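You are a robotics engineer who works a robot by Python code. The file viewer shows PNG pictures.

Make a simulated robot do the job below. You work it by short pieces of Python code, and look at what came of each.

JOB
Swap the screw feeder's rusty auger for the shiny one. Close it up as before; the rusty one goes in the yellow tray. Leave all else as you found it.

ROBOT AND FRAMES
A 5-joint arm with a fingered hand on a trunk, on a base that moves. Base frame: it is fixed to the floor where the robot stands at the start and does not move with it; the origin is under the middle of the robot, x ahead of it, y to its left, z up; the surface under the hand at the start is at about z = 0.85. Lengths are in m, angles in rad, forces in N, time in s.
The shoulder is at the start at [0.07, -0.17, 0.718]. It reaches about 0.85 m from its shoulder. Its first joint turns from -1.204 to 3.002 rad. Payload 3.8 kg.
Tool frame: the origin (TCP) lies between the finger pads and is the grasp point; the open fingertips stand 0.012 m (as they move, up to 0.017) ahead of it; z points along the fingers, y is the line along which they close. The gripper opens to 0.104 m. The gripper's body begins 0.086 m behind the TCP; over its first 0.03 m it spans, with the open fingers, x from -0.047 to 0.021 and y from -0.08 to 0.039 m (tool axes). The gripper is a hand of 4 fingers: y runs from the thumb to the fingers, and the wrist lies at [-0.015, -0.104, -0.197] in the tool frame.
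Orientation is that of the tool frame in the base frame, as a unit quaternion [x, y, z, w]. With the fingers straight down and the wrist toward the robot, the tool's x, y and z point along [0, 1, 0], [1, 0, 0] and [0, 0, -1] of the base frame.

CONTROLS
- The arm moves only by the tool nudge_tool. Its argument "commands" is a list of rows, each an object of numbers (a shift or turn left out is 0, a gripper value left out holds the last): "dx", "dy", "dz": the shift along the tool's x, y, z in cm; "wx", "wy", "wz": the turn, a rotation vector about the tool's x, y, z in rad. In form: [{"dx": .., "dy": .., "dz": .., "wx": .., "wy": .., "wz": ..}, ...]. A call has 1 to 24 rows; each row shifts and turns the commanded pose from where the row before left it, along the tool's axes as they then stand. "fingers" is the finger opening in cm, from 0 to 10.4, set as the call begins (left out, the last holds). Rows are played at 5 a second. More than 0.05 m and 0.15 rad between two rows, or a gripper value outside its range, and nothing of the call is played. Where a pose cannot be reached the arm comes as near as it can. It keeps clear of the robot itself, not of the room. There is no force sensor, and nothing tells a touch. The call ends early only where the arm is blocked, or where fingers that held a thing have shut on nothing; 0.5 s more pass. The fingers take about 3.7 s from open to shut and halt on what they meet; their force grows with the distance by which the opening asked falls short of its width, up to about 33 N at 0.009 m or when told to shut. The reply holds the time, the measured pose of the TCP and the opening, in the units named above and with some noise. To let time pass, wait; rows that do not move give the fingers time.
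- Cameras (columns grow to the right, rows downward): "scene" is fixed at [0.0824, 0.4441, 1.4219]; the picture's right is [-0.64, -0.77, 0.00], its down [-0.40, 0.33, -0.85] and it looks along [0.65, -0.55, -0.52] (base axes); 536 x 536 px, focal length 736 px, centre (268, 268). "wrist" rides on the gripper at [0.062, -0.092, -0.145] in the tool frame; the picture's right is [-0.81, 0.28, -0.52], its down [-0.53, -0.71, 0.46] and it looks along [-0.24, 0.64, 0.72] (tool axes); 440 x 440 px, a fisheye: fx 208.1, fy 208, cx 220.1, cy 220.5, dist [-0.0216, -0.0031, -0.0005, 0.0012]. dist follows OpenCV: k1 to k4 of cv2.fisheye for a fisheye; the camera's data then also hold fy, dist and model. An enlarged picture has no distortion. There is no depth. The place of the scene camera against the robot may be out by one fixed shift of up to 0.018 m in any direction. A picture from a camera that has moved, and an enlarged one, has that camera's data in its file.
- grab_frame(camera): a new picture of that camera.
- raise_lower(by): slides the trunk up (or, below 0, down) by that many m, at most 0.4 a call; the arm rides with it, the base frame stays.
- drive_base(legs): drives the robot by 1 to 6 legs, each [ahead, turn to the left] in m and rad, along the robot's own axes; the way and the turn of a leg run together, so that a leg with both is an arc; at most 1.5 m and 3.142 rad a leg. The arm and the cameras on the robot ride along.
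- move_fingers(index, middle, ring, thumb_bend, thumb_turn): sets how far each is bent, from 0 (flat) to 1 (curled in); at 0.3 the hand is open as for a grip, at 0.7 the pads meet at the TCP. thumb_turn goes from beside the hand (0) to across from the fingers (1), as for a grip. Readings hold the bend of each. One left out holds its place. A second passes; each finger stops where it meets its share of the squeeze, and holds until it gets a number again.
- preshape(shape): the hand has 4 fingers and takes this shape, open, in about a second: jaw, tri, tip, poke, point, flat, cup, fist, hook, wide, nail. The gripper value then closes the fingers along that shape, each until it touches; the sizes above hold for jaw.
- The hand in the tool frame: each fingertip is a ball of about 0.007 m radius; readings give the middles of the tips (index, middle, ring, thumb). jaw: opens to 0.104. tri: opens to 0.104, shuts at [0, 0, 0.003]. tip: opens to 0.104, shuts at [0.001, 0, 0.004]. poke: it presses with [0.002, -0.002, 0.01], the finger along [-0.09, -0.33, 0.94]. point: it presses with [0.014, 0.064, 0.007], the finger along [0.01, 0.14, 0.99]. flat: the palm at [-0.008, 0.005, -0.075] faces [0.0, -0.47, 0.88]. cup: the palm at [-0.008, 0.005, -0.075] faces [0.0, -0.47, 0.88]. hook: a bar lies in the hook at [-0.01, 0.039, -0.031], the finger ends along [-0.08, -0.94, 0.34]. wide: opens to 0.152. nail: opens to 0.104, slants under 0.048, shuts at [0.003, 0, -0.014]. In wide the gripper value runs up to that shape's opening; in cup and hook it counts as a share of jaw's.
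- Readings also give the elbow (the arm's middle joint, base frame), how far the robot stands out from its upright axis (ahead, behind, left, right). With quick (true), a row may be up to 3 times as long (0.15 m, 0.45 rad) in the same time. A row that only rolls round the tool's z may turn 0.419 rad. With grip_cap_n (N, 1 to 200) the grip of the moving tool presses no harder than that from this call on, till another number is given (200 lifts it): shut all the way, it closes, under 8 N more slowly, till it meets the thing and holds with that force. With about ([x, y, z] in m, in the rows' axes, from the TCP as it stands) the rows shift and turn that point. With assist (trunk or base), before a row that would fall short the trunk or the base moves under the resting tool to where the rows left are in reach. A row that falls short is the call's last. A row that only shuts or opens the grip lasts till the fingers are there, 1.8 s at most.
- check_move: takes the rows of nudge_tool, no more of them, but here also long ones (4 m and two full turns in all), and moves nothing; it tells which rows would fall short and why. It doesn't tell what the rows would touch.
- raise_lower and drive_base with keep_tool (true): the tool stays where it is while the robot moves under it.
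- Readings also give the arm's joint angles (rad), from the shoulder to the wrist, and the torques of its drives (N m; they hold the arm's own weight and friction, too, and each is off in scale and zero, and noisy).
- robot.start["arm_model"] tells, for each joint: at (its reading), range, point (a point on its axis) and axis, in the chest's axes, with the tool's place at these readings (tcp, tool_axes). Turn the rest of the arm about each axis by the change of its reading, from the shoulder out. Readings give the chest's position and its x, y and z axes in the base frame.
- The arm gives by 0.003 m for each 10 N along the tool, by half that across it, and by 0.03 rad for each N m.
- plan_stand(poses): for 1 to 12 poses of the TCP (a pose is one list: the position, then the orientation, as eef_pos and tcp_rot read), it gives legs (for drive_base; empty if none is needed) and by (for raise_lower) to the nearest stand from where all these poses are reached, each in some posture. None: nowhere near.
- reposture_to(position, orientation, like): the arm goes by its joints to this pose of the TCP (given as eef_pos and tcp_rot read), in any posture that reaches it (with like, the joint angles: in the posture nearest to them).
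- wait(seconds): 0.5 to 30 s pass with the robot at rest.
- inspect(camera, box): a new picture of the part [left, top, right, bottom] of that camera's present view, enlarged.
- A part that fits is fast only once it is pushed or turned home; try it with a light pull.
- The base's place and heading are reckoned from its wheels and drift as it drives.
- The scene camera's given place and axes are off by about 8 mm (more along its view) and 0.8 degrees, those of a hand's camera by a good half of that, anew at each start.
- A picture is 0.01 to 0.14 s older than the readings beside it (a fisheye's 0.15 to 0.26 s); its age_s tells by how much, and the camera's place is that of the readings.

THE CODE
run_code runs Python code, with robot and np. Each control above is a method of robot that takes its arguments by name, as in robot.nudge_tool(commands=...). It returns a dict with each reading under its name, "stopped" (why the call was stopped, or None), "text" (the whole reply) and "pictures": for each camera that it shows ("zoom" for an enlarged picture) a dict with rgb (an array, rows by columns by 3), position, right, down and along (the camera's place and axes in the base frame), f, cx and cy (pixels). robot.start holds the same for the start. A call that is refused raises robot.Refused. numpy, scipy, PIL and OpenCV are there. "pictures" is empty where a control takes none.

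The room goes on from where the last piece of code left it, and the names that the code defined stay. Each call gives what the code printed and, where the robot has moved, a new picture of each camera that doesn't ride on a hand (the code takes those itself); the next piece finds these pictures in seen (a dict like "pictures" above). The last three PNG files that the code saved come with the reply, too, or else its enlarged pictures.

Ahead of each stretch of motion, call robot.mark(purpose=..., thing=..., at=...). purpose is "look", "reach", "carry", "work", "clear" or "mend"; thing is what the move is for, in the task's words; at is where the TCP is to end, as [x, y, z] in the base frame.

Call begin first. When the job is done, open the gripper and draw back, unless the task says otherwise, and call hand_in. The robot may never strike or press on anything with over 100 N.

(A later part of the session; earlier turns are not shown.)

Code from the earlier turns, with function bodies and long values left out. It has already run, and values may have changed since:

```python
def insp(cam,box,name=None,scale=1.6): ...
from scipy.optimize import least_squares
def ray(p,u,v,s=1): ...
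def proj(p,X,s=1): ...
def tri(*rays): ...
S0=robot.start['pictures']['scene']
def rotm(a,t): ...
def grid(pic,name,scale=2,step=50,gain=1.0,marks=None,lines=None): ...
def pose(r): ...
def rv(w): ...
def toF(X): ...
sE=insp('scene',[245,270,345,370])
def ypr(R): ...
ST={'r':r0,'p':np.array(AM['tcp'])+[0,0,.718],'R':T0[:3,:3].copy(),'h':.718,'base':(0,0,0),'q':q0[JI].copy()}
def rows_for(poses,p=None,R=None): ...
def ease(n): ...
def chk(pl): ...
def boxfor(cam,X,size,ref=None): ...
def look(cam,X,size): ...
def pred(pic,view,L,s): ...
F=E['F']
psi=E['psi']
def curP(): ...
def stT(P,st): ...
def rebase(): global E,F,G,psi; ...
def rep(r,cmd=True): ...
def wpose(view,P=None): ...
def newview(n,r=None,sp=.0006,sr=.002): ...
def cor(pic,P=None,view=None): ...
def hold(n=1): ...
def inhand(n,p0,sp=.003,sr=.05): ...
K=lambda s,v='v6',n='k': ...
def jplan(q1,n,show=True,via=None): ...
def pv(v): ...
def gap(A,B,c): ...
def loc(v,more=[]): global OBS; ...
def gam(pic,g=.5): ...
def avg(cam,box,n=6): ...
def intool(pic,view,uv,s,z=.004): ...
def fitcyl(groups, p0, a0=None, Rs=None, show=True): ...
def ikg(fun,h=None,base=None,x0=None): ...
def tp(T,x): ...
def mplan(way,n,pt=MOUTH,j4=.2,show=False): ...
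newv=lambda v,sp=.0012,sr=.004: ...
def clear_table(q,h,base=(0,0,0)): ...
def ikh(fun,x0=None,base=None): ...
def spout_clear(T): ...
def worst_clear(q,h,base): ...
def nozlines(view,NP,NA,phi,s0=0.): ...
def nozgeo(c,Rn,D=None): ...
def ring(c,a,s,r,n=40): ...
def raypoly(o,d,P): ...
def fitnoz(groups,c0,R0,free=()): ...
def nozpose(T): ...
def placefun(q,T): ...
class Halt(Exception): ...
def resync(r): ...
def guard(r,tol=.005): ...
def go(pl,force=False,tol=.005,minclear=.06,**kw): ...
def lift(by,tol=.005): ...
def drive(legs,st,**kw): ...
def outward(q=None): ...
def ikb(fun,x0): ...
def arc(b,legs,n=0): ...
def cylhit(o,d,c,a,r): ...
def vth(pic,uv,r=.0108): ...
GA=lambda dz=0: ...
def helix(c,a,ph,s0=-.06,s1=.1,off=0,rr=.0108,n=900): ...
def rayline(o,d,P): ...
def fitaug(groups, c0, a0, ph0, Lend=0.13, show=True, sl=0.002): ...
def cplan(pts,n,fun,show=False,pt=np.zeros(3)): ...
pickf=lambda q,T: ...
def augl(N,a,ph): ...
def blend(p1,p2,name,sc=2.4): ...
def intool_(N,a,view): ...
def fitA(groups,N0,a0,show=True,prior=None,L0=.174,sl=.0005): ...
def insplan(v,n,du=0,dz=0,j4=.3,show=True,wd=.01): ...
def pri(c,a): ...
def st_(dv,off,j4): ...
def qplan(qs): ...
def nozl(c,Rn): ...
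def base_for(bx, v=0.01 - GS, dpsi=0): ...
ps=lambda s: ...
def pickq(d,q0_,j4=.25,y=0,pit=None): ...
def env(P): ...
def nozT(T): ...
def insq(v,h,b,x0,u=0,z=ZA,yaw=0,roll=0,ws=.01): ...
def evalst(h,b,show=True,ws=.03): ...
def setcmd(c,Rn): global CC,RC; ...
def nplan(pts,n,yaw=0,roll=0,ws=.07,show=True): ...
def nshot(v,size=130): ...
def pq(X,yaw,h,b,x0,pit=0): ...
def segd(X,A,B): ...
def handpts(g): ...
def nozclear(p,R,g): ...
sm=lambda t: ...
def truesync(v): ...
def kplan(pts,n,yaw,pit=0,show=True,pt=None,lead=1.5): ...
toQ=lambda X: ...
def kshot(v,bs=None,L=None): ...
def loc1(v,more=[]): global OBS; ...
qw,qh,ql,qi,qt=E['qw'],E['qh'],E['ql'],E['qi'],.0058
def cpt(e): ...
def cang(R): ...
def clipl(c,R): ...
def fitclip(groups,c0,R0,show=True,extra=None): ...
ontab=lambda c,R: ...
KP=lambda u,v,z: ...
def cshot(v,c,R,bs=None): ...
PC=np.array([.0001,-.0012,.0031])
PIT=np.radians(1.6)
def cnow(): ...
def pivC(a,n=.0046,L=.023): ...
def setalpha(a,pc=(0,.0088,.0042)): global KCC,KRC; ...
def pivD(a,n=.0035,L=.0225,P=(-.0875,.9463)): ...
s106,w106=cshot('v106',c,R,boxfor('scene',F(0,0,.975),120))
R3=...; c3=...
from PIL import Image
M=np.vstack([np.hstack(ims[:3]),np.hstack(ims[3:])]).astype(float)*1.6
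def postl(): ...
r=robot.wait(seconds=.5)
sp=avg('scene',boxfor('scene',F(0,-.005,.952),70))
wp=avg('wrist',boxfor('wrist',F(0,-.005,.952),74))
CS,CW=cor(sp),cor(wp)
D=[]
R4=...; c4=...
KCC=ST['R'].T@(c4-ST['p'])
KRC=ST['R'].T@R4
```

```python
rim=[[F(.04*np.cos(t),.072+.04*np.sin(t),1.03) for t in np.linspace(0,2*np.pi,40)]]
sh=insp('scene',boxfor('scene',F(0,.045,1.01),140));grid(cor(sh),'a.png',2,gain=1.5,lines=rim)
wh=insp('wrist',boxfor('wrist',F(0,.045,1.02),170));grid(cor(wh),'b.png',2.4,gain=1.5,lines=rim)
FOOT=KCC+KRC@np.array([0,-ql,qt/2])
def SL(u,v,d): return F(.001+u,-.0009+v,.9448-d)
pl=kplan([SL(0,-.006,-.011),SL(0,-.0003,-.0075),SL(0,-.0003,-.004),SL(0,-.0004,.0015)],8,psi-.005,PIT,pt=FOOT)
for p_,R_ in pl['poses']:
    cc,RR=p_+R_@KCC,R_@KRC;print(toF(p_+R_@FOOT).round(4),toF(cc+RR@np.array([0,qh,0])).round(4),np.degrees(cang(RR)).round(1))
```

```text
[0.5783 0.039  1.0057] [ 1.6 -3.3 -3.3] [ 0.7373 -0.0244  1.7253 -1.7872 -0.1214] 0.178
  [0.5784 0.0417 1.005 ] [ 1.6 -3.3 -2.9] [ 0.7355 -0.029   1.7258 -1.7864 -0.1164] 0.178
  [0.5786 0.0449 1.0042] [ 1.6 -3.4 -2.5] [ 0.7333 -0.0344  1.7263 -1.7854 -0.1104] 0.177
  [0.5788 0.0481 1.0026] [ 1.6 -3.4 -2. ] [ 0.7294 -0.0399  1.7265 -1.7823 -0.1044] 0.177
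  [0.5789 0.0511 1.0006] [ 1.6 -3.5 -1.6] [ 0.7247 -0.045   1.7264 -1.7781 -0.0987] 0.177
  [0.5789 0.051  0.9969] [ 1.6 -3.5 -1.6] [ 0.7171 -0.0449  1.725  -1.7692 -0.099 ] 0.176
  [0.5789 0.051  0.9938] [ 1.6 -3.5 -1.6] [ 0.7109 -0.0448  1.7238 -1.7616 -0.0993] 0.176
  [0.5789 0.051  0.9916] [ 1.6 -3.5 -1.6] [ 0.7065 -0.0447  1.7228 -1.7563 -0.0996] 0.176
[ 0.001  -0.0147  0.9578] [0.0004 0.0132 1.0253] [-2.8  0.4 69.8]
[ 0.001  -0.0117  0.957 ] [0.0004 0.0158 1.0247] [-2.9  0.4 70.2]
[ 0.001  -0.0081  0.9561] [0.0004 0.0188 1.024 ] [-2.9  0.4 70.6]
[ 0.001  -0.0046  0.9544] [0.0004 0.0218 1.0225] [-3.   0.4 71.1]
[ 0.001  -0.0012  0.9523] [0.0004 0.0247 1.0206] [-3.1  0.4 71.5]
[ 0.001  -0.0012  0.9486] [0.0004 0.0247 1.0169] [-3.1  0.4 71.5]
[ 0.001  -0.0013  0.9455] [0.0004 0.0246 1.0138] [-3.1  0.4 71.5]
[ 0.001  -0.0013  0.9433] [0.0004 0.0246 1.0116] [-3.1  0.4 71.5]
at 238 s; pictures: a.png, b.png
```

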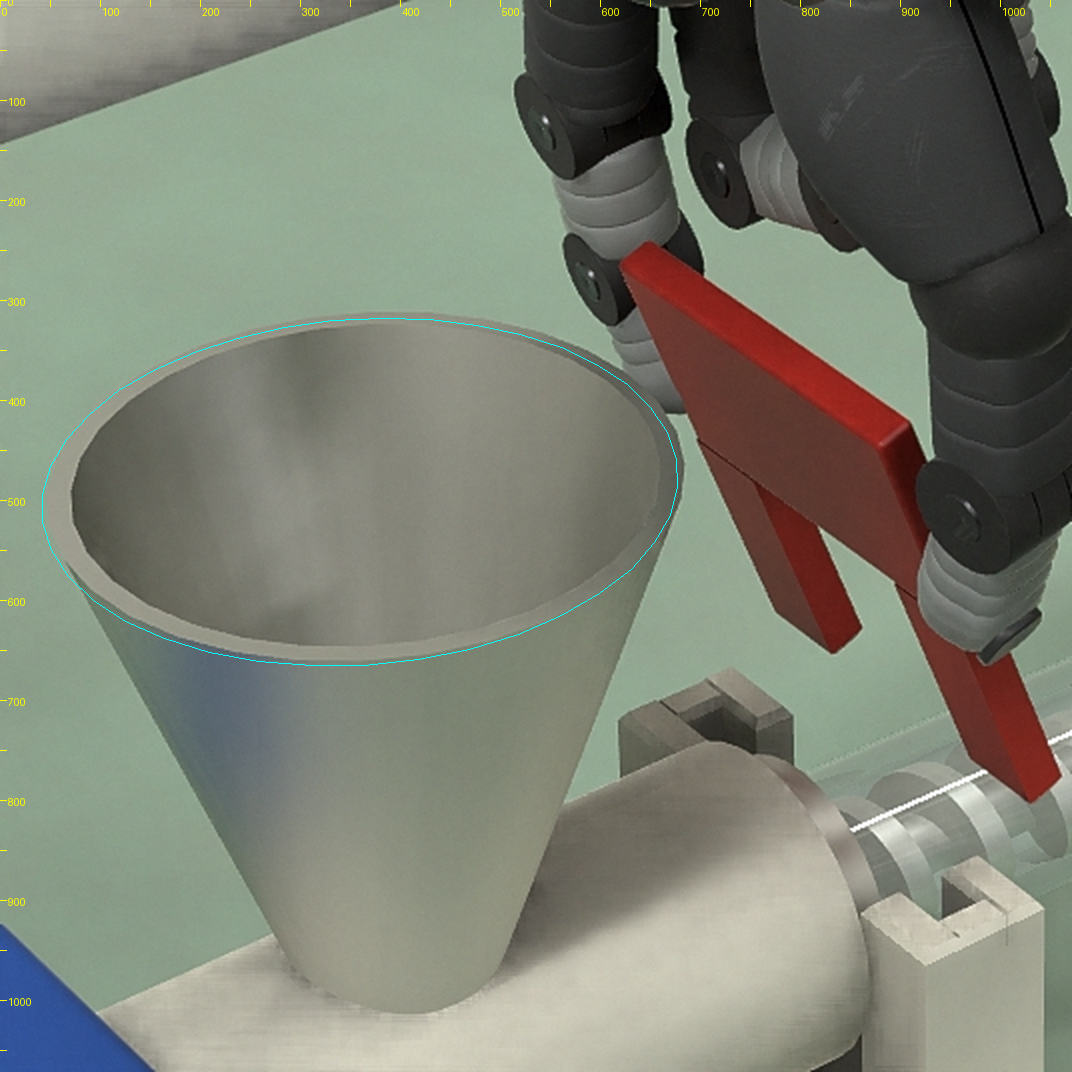

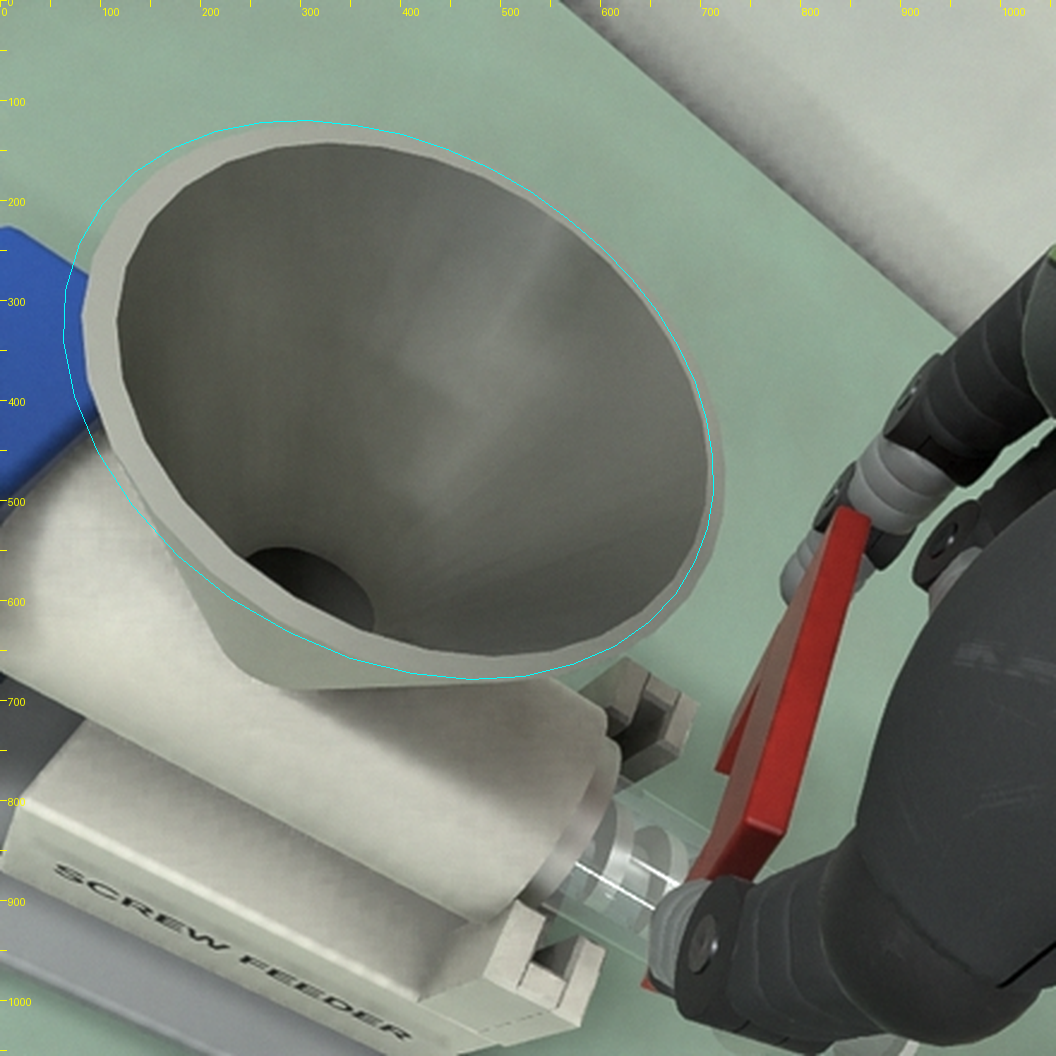

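```python
robot.mark(purpose='carry',thing='red clip',at=[float(x) for x in pl['poses'][-1][0]])
r=go(pl);r=robot.wait(seconds=.5);rep(r);newview('v108',r)
def pshot():
    c,R=cnow()
    sp=avg('scene',boxfor('scene',F(0,0,.955),76));grid(cor(sp),'a.png',2,gain=1.6,lines=clipl(c,R))
    wp=avg('wrist',boxfor('wrist',F(0,0,.955),86));grid(cor(wp),'b.png',2.4,gain=1.6,lines=clipl(c,R));return sp,wp
s108,w108=pshot()
```

```text
t 239.7 stop None | tcp [0.581  0.0501 0.9931] F [0.0033 0.0127 0.9931] pyr [ 1.67 -3.31 -1.73] | err mm [ 2.1 -0.9  1.5] deg [-0.12 -0.07  0.19]
   q [ 0.703 -0.047  1.724 -1.752 -0.105] chest [-0.0217, 0.2819, 1.2307] h 1.2297 gap 0.0517 tq [14.78 -0.73  0.93  5.64 -0.07  0.64  0.03]
   elbow clear 0.175
Traceback (most recent call last):
  File "code232", line 2, in <module>
    r=go(pl);r=robot.wait(seconds=.5);rep(r);newview('v108',r)
  File "code61", line 14, in go
    r=robot.nudge_tool(commands=rows,**kw);ST['p'],ST['R']=pl['poses'][-1];ST['q']=pl['q'];rep(r);print('   elbow clear %.3f'%clear_table(np.array(r['joint angles'])[JI],ST['h'],ST['base']));return guard(r,tol)
                                                                                                                                                                                                      ~~~~~^^^^^^^
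  File "code61", line 7, in guard
    if np.linalg.norm(wp(r)[0]-ST['p'])>tol: raise Halt('pose error')
                      ~~^^^
TypeError: 'dict' object is not callable
at 240 s; pictures: scene
```

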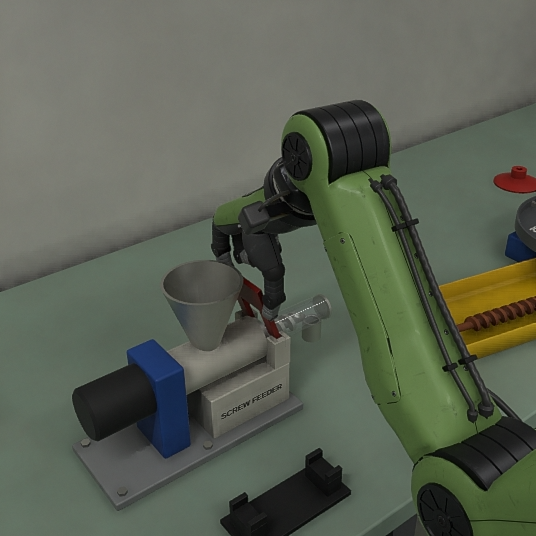

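```python
s107,w107=sp,wp
def wp(r):
    p,R=pose(r);A,b=stT(curP(),ST['st']);return A@p+b,A@R
r=robot.wait(seconds=.5);rep(r);newview('v108',r);print(wp(r)[0])
def pshot():
    c,R=cnow()
    s=avg('scene',boxfor('scene',F(0,0,.955),76));grid(cor(s),'a.png',2,gain=1.6,lines=clipl(c,R))
    w=avg('wrist',boxfor('wrist',F(0,0,.955),86));grid(cor(w),'b.png',2.4,gain=1.6,lines=clipl(c,R));return s,w
s108,w108=pshot()
```

```text
t 240.2 stop None | tcp [0.5809 0.0499 0.9929] F [0.0032 0.0125 0.9929] pyr [ 1.67 -3.31 -1.73] | err mm [ 2.  -1.1  1.3] deg [-0.12 -0.07  0.19]
   q [ 0.703 -0.047  1.724 -1.754 -0.105] chest [-0.0217, 0.2819, 1.2307] h 1.2297 gap 0.0517 tq [15.13 -0.65  1.29  5.96 -0.03  0.49  0.03]
[0.5809 0.0499 0.9929]
at 240 s; pictures: scene, a.png, b.png
```

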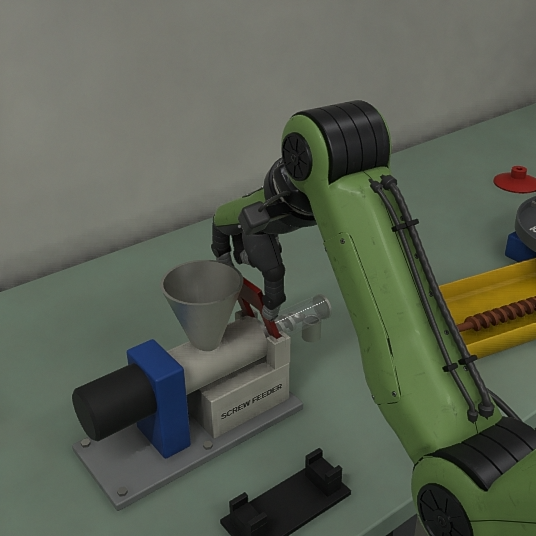

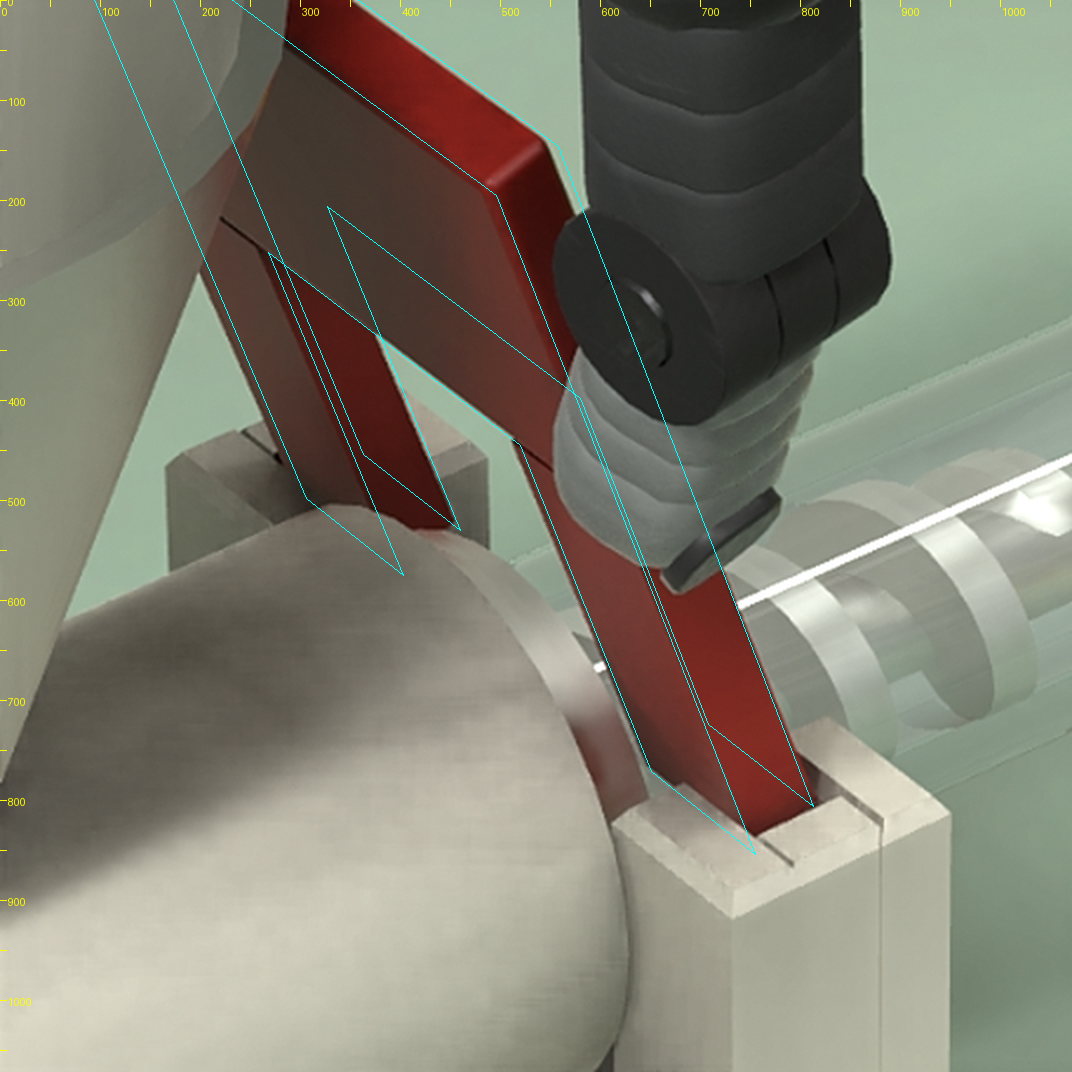

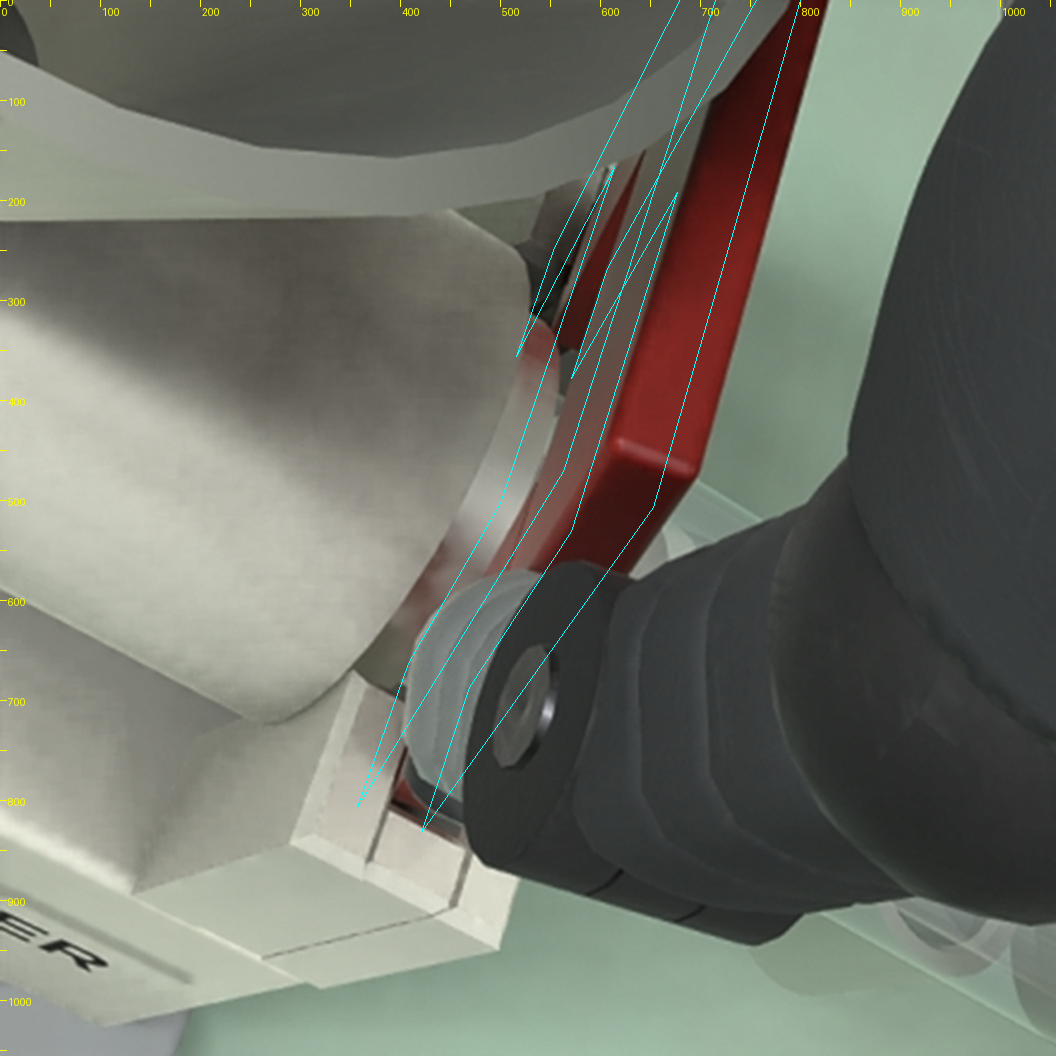

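```python
def relfit(s,w,view,Ls,Lw,Lp,c0,R0):
    CS,CW=cor(s,view=view),cor(w,view=view)
    def f(x):
        R=R0@rv(x[3:6]);c=c0+x[:3];d=x[6:9]
        return np.r_[np.concatenate([(proj(CS,c+R@cpt(e),2)[0]-[a,b])/3 for e,a,b in Ls]+[(proj(CW,c+R@cpt(e)-d,2.4)[0]-[a,b])/3 for e,a,b in Lw]+[(proj(CW,SL(u,v,0)-d,2.4)[0]-[a,b])/2 for (u,v),a,b in Lp]),x[:3]/.01,x[3:6]/.2,d/.002]
    o=least_squares(f,np.zeros(9),x_scale=[.001]*3+[.02]*3+[.001]*3);c,R=c0+o.x[:3],R0@rv(o.x[3:6])
    print('cam shift',(o.x[6:]*1e3).round(1),'angles',np.degrees(cang(R)).round(1),'res',(o.fun[:-9]*3).round(0))
    for e in ('Q(-qw,-ql,0)','Q(-qw,-ql)','Q(qw,-ql,0)','Q(qw,-ql)','Q(0,qh,qt/2)'): print(e,((toF(c+R@cpt(e))-toF(SL(0,0,0)))*1e3).round(1))
    return c,R
c,R=cnow()
c5,R5=relfit(s108,w108,'v108',[('Q(-qw,qh,0)',484,187),('Q(-qw,qh)',545,138),('Q(qw,0,0)',220,218)][:2]+[('Q(qi,0,0)',258,248),('Q(-qi,0,0)',511,440),('Q(-qi,-ql,0)',648,771),('Q(qi,-ql)',458,526)],
 [('Q(-qw,qh,0)',610,439),('Q(-qw,qh)',698,473),('Q(-qw,-ql,0)',394,797)],[((-.036,.0103),290,843),((-.036,-.0103),499,950),((-.0217,.0103),355,671)],c,R)
print('pinch cmd in clip',R5.T@(ST['p']+ST['R']@PC-c5))
```

```text
cam shift [-1.1  1.7 -2.2] angles [-3.  -0.2 71.1] res [-2.  1. -0.  0.  2.  2.  1. -0.  0. -5. -1.  2. -1. -0.  2.  1. -2. -1.  1. -1.  1. -1. -3.  2.]
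Q(-qw,-ql,0) [-28.5   2.5  -1.9]
Q(-qw,-ql) [-28.5  -3.    0. ]
Q(qw,-ql,0) [28.5  2.7 -2. ]
Q(qw,-ql) [28.5 -2.7 -0.1]
Traceback (most recent call last):
  File "code234", line 11, in <module>
    c5,R5=relfit(s108,w108,'v108',[('Q(-qw,qh,0)',484,187),('Q(-qw,qh)',545,138),('Q(qw,0,0)',220,218)][:2]+[('Q(qi,0,0)',258,248),('Q(-qi,0,0)',511,440),('Q(-qi,-ql,0)',648,771),('Q(qi,-ql)',458,526)],
          ~~~~~~^^^^^^^^^^^^^^^^^^^^^^^^^^^^^^^^^^^^^^^^^^^^^^^^^^^^^^^^^^^^^^^^^^^^^^^^^^^^^^^^^^^^^^^^^^^^^^^^^^^^^^^^^^^^^^^^^^^^^^^^^^^^^^^^^^^^^^^^^^^^^^^^^^^^^^^^^^^^^^^^^^^^^^^^^^^^^^^^^^^^^^^^^^
  File "code234", line 8, in relfit
    for e in ('Q(-qw,-ql,0)','Q(-qw,-ql)','Q(qw,-ql,0)','Q(qw,-ql)','Q(0,qh,qt/2)'): print(e,((toF(c+R@cpt(e))-toF(SL(0,0,0)))*1e3).round(1))
                                                                                                       ~~~^^^
  File "code204", line 2, in cpt
    def cpt(e): return np.array(eval(e,dict(Q=lambda u,v,z=qt:(u,v,z),qw=qw,qh=qh,ql=ql,qi=qi)),float)
                                ~~~~^^^^^^^^^^^^^^^^^^^^^^^^^^^^^^^^^^^^^^^^^^^^^^^^^^^^^^^^^^^
NameError: name 'qt' is not defined
at 240 s; pictures: none, as the robot has not moved
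```

```python
def cpt(e): return np.array(eval(e,dict(Q=lambda u,v,z=qt:(u,v,z),qw=qw,qh=qh,ql=ql,qi=qi,qt=qt)),float)
def pivS(th,d,v0=-.0003):
    t=np.radians(th);return SL(0,v0+.0465*np.sin(t)-.0008*np.cos(t),d*1e-3-.0465*np.cos(t)-.0008*np.sin(t))
OFFS=ST['p']+ST['R']@PC-pivS(18.9,1.0,-.0001);print('offset',OFFS)
pl=kplan([pivS(*x)+OFFS for x in((16,2.4),(12,3.4),(8,4.6),(4,6.5),(0,10))],8,psi-.005,PIT)
robot.mark(purpose='work',thing='red clip',at=[float(x) for x in pl['poses'][-1][0]])
r=go(pl);r=robot.wait(seconds=.5);rep(r);newview('v109',r)
RU=rotm([0,0,1],psi)@rotm([1,0,0],np.pi/2)
def cdepth(d): return SL(0,qt/2,d*1e-3-ql)
KCC=ST['R'].T@(cdepth(10)-ST['p']);KRC=ST['R'].T@RU
s109,w109=pshot()
```

```text
offset [-0.001   0.0002  0.0004]
  [0.5789 0.0496 0.9912] [ 1.6 -3.5 -1.8] [ 0.7059 -0.0423  1.7223 -1.755  -0.1016] 0.176
  [0.5787 0.0476 0.9908] [ 1.6 -3.5 -2.1] [ 0.7055 -0.0388  1.7217 -1.7536 -0.1046] 0.176
  [0.5786 0.0451 0.9906] [ 1.6 -3.5 -2.4] [ 0.7054 -0.0346  1.721  -1.7524 -0.1081] 0.176
  [0.5785 0.0425 0.99  ] [ 1.6 -3.5 -2.7] [ 0.7047 -0.0301  1.7202 -1.7503 -0.1119] 0.176
  [0.5783 0.0401 0.9889] [ 1.6 -3.5 -3. ] [ 0.7029 -0.0259  1.719  -1.7469 -0.1154] 0.176
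  [0.5782 0.0382 0.9874] [ 1.6 -3.5 -3.3] [ 0.7003 -0.0225  1.7179 -1.7428 -0.1183] 0.176
  [0.5781 0.0368 0.9859] [ 1.6 -3.5 -3.4] [ 0.6976 -0.0201  1.7167 -1.7386 -0.1203] 0.175
  [0.5781 0.0358 0.9849] [ 1.6 -3.5 -3.6] [ 0.6956 -0.0184  1.7159 -1.7356 -0.1218] 0.175
t 241.9 stop None | tcp [0.5785 0.0374 0.9857] F [ 0.0014 -0.0001  0.9857] pyr [ 2.06 -3.59 -3.34] | err mm [0.4 1.6 0.8] deg [ 0.19 -0.47 -0.06]
   q [ 0.689 -0.021  1.723 -1.733 -0.12 ] chest [-0.0217, 0.282, 1.2307] h 1.2297 gap 0.0517 tq [14.31 -0.13  1.    6.19 -0.09  0.52 -0.05]
   elbow clear 0.175
t 242.4 stop None | tcp [0.5785 0.0374 0.9858] F [ 0.0014 -0.0001  0.9858] pyr [ 2.06 -3.59 -3.34] | err mm [0.4 1.6 0.9] deg [ 0.19 -0.47 -0.06]
   q [ 0.689 -0.021  1.723 -1.733 -0.12 ] chest [-0.0217, 0.282, 1.2307] h 1.2297 gap 0.0517 tq [15.03 -0.2   0.77  6.17 -0.09  0.45 -0.02]
at 242 s; pictures: scene, a.png, b.png
```

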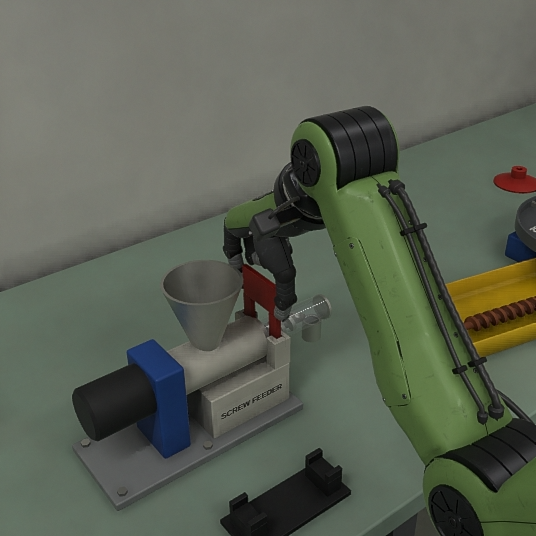

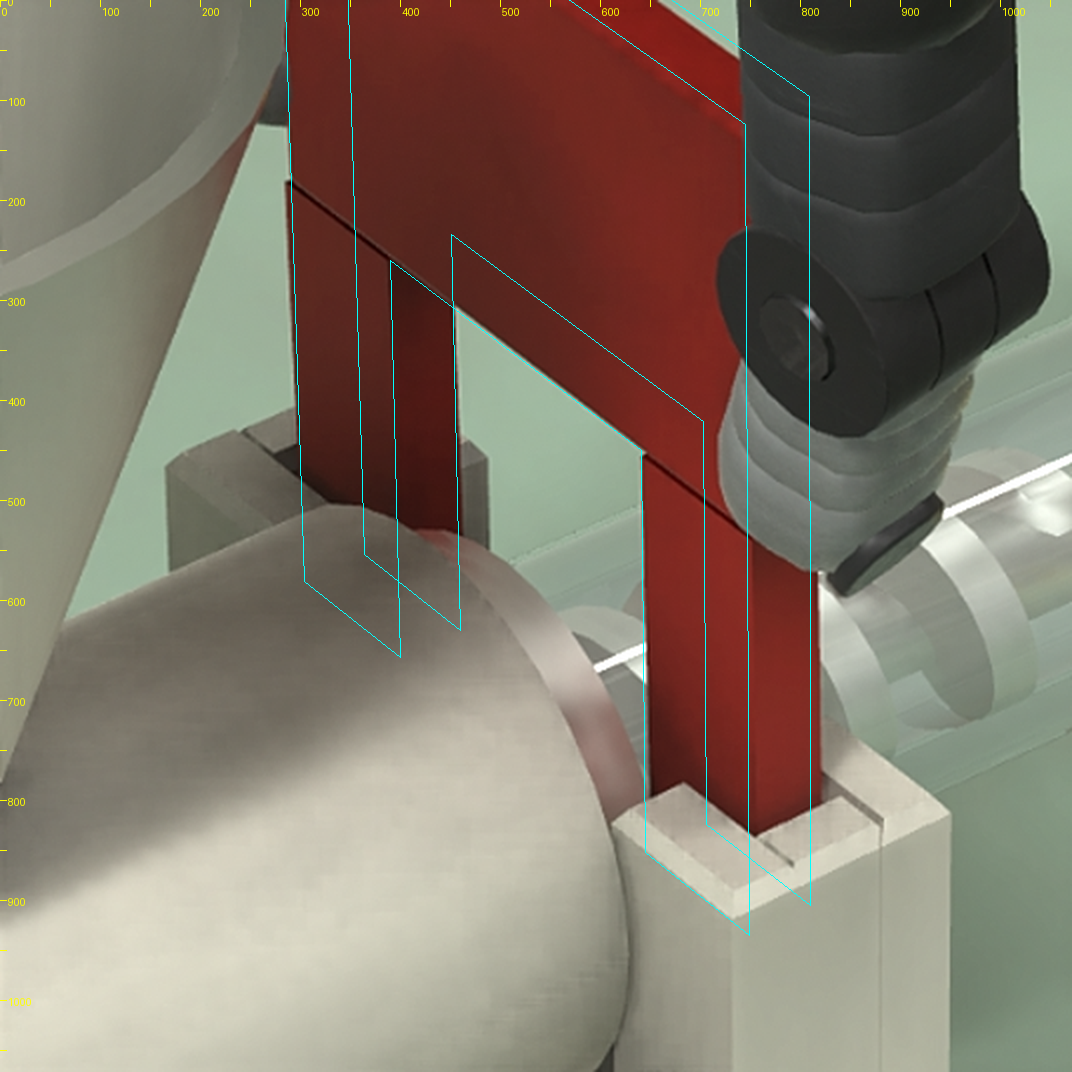

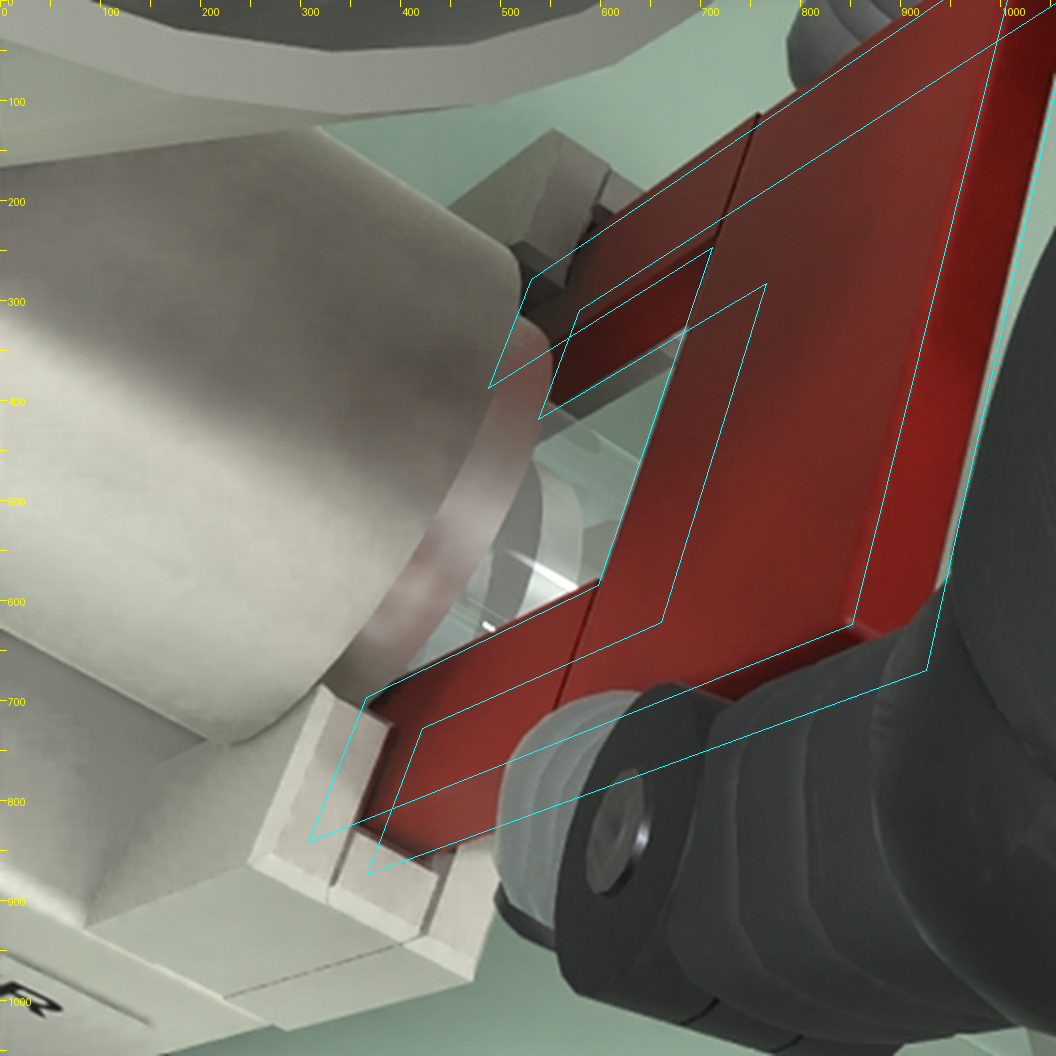

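```python
grid(cor(sE),'a.png',2,gain=1.6,lines=clipl(cdepth(33),RU)+[[SL(s*u,v,0) for u,v in((.0217,.0103),(.036,.0103),(.036,-.0103),(.0217,-.0103))] for s in(1,-1)])
print({k:v for k,v in sE.items() if k!='rgb'})
```

```text
{'position': array([0.0824, 0.4441, 1.4219]), 'right': array([-0.6418, -0.7668,  0.    ]), 'down': array([-0.4   ,  0.3348, -0.8532]), 'along': array([ 0.6543, -0.5476, -0.5216]), 'f': 3946.7, 'cx': 123.3, 'cy': -10.7, 'age_s': 0.044}
at 242 s; pictures: a.png
```

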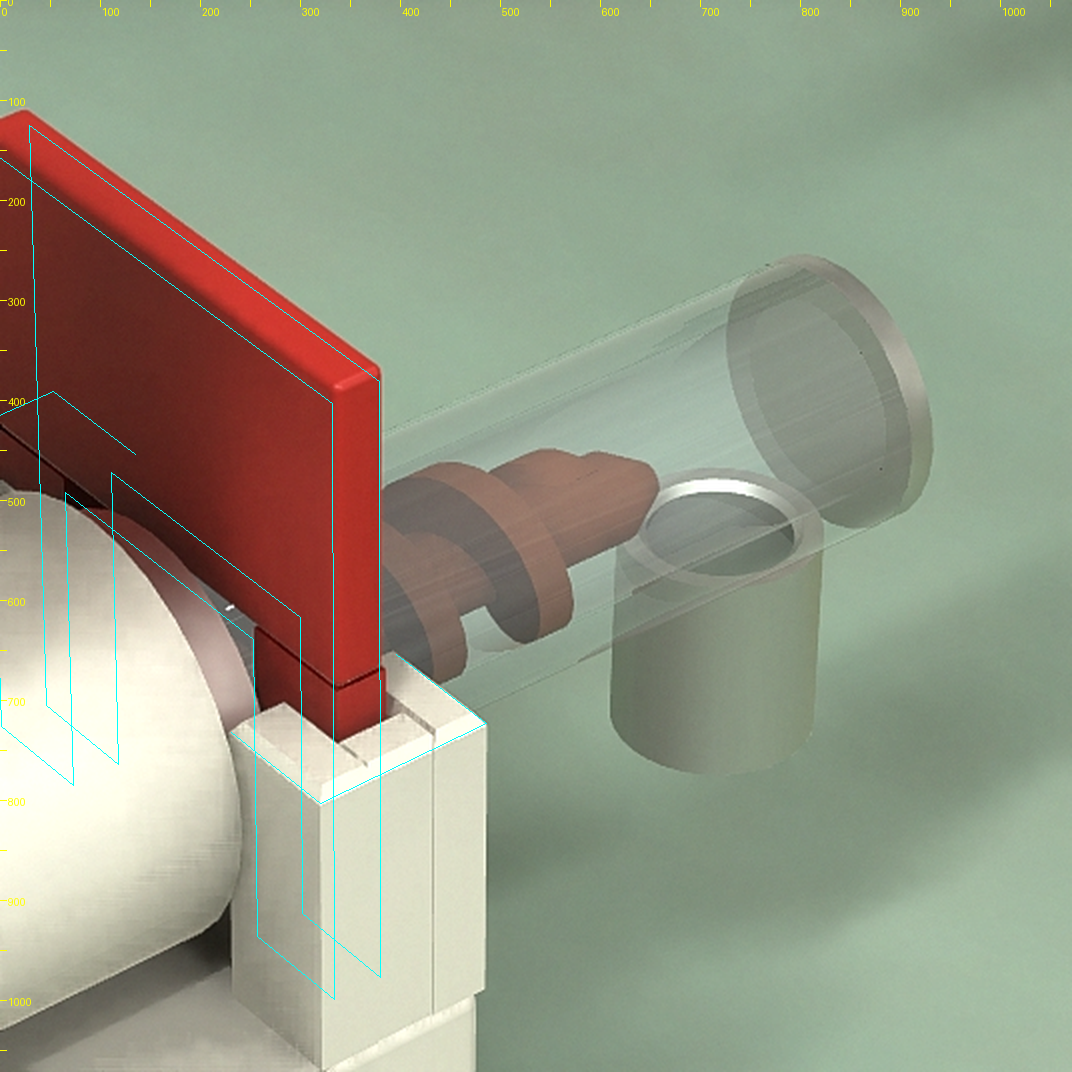

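```python
pc=ST['p']+ST['R']@PC
pl=kplan([pc+[0,0,-.0235]],7,psi-.005,PIT,show=False)
robot.mark(purpose='work',thing='red clip',at=[float(x) for x in pl['poses'][-1][0]])
r=go(pl);r=robot.wait(seconds=.5);rep(r);newview('v110',r)
KCC=ST['R'].T@(cdepth(31.4)-ST['p']);KRC=ST['R'].T@RU
s110,w110=pshot()
k=3946.7/736.3;l=round(268-123.3/k);t=round(268+10.7/k);BE=[l,t,l+100,t+100];e110=insp('scene',BE);print(BE,e110['cx'],e110['cy'])
grid(cor(e110),'c.png',2,gain=1.6,lines=clipl(cdepth(33),RU))
```

```text
t 244.1 stop None | tcp [0.5784 0.0365 0.9638] F [ 0.0014 -0.001   0.9638] pyr [ 2.06 -3.59 -3.34] | err mm [0.3 0.7 2.4] deg [ 0.2  -0.47 -0.06]
   q [ 0.648 -0.021  1.707 -1.674 -0.12 ] chest [-0.0222, 0.2823, 1.2307] h 1.2297 gap 0.0517 tq [12.9  -0.53  1.3   4.67 -0.06  0.27 -0.04]
   elbow clear 0.174
t 244.6 stop None | tcp [0.5784 0.0364 0.9638] F [ 0.0014 -0.0011  0.9638] pyr [ 2.06 -3.59 -3.34] | err mm [0.3 0.6 2.4] deg [ 0.2  -0.47 -0.06]
   q [ 0.648 -0.021  1.707 -1.674 -0.12 ] chest [-0.0223, 0.2823, 1.2307] h 1.2297 gap 0.0517 tq [13.2  -0.62  0.92  5.06 -0.07  0.14 -0.05]
[245, 270, 345, 370] 123.3 -10.7
at 245 s; pictures: scene, a.png, b.png, c.png
```

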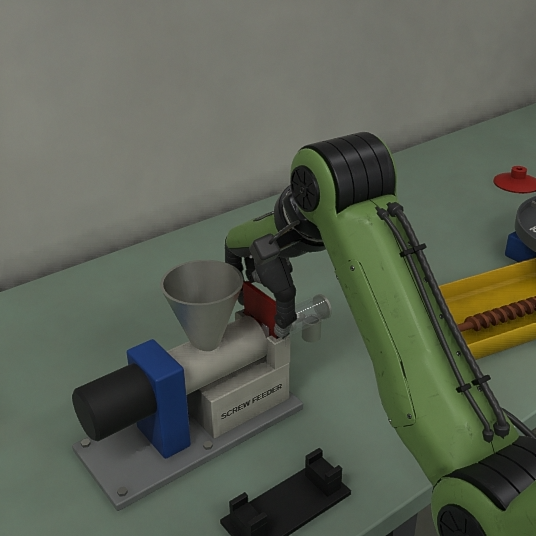

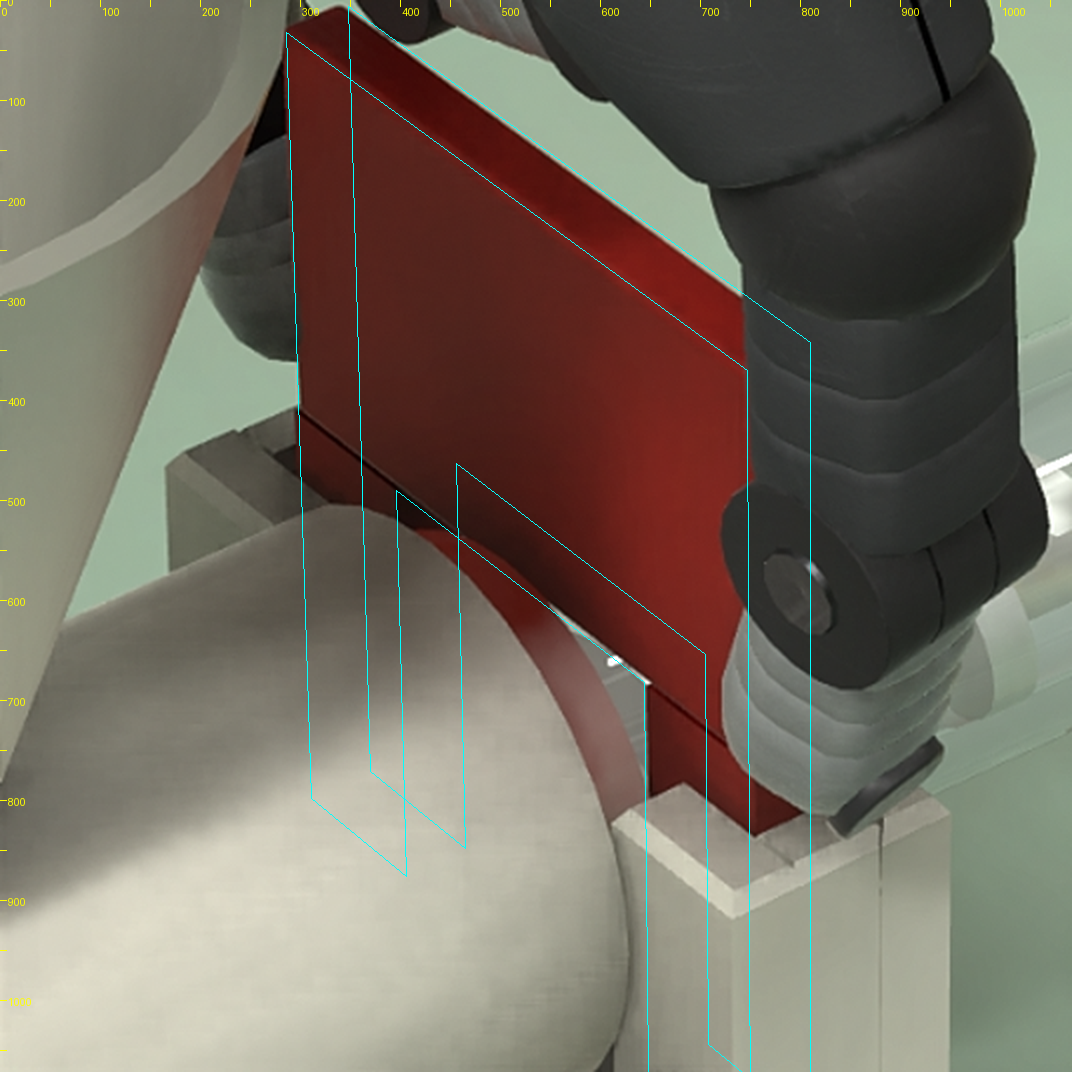

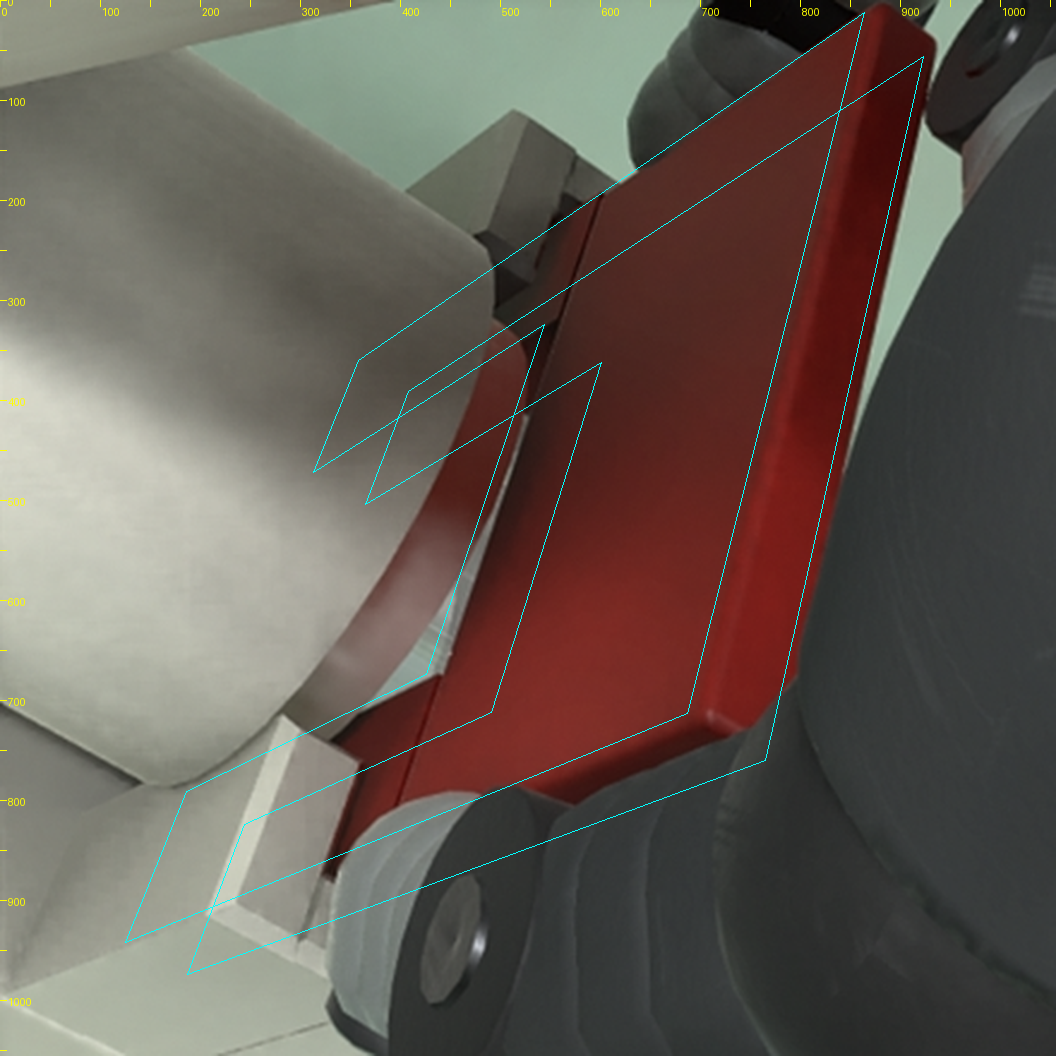

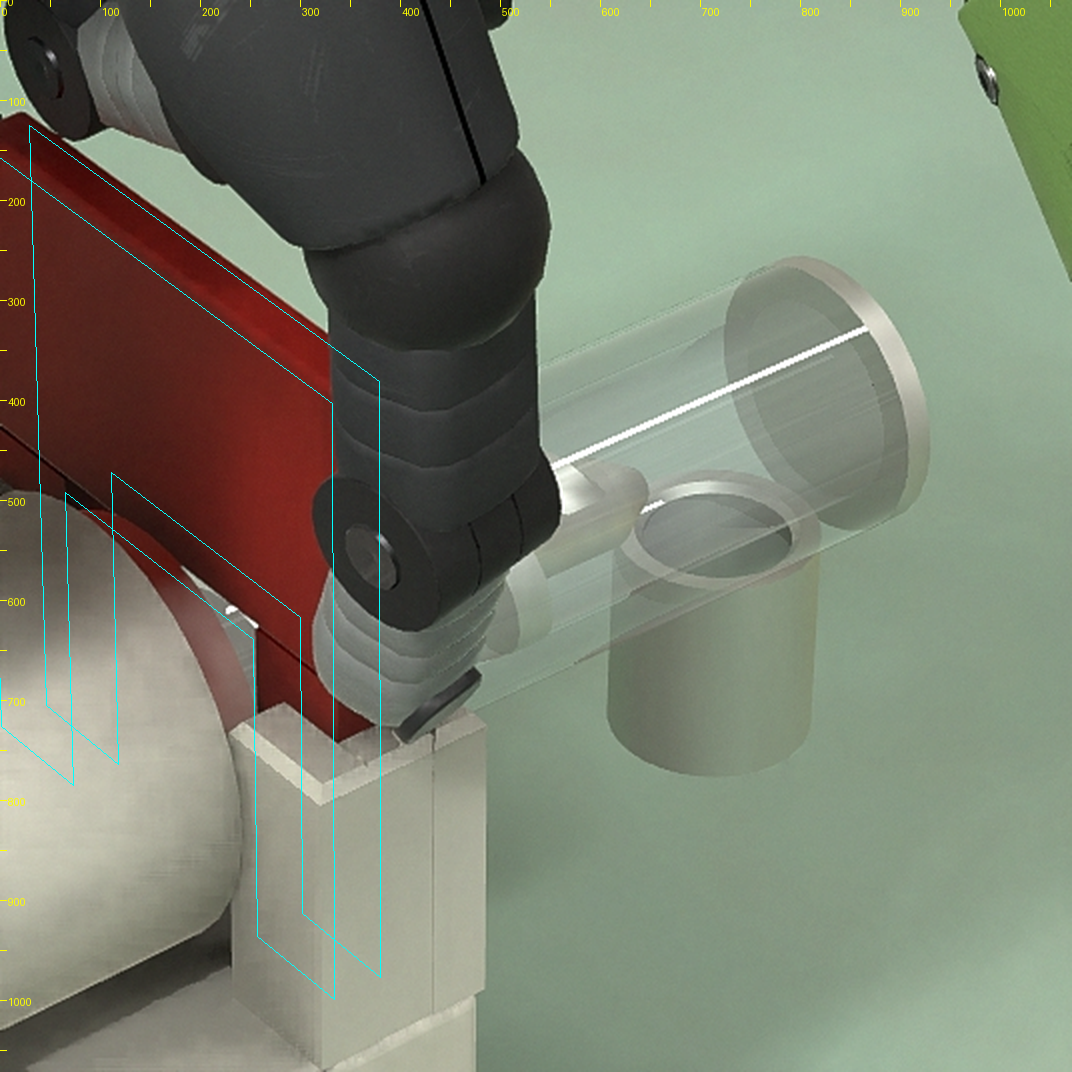

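```python
pl=kplan([F(0,-.002,1.0),F(-.005,-.012,1.04),F(-.035,-.05,1.10)],12,psi-.005,PIT)
robot.mark(purpose='clear',thing='red clip',at=[float(x) for x in pl['poses'][-1][0]])
r=robot.nudge_tool(commands=[{'dz':0}],fingers=7.5);rep(r);print(r['fingertips'])
assert r['finger_gap']>.066
r=go(pl,fingers=10.4);newview('v111',r)
e111=avg('scene',BE);grid(cor(e111),'a.png',2,gain=1.6,lines=clipl(cdepth(33),RU))
full=robot.grab_frame(camera='scene')['pictures']['scene']
M=np.hstack([np.asarray(S0['rgb']),np.asarray(full['rgb'])]).astype(float)*1.5
Image.fromarray(M.clip(0,255).astype('uint8')).resize((1930,965),Image.LANCZOS).save('b.png')
```

```text
[0.5781 0.0358 0.9696] [ 1.6 -3.5 -3.6] [ 0.6662 -0.0182  1.7069 -1.6971 -0.1224] 0.175
  [0.5781 0.0357 0.9807] [ 1.6 -3.5 -3.6] [ 0.6874 -0.0182  1.7137 -1.7252 -0.1221] 0.175
  [0.5781 0.0357 0.994 ] [ 1.6 -3.5 -3.6] [ 0.7137 -0.0182  1.7202 -1.758  -0.1216] 0.176
  [0.5773 0.0343 1.0087] [ 1.6 -3.5 -3.8] [ 0.7429 -0.0157  1.7282 -1.7948 -0.1233] 0.178
  [0.5751 0.0306 1.0241] [ 1.6 -3.5 -4.3] [ 0.7726 -0.0087  1.739  -1.8344 -0.1291] 0.181
  [0.5729 0.0267 1.0401] [ 1.6 -3.5 -4.8] [ 0.8047 -0.0014  1.7475 -1.8741 -0.1356] 0.185
  [0.5669 0.0197 1.0536] [ 1.6 -3.5 -5.9] [ 0.8262  0.0127  1.7694 -1.9155 -0.1489] 0.189
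  [0.5602 0.0122 1.0661] [ 1.6 -3.5 -7. ] [ 0.8455  0.0282  1.7919 -1.9549 -0.164 ] 0.192
  [0.554  0.0052 1.0778] [ 1.6 -3.5 -8.1] [ 0.8647  0.043   1.811  -1.9907 -0.1789] 0.196
  [ 0.5512 -0.0018  1.0861] [ 2.6 -3.3 -9.4] [ 0.8713  0.0566  1.8314 -1.9971 -0.1989] 0.198
  [ 0.5493 -0.008   1.0927] [  3.6  -3.1 -10.8] [ 0.8747  0.0682  1.8493 -1.9971 -0.2186] 0.199
  [ 0.5477 -0.0126  1.0977] [  4.4  -3.  -11.8] [ 0.8772  0.0771  1.8629 -1.9971 -0.2346] 0.199
t 246.1 stop None | tcp [0.577  0.0353 0.9616] F [ 0.0001 -0.0023  0.9616] pyr [ 1.9  -3.51 -3.51] | err mm [-1.1 -0.5  0.2] deg [ 0.05 -0.3   0.02]
   q [ 0.644 -0.019  1.705 -1.669 -0.12 ] chest [-0.0217, 0.2819, 1.2307] h 1.2297 gap 0.0747 tq [14.41 -0.64  1.1   6.3  -0.11  0.51  0.  ]
[[-0.0006, 0.0446, 0.0037], [-0.0093, -0.0041, -0.0469], [-0.0257, -0.0068, -0.056], [0.0, -0.0457, 0.003]]
Traceback (most recent call last):
  File "code238", line 5, in <module>
    r=go(pl,fingers=10.4);newview('v111',r)
  File "code61", line 11, in go
    if not force and (not t.startswith('every row') or pl['e']>.0015): raise Halt(f"not played e={pl['e']}: "+t)
                                                                       ^^^^^^^^^^^^^^^^^^^^^^^^^^^^^^^^^^^^^^^^^
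Halt: not played e=0.00741415661803424: every row is in reach
fingertips at the last pose, as now bent (base frame): [[0.587, -0.023, 1.097], [0.534, -0.019, 1.145], [0.529, -0.032, 1.157], [0.496, -0.019, 1.091]]
at 246 s; pictures: scene
```

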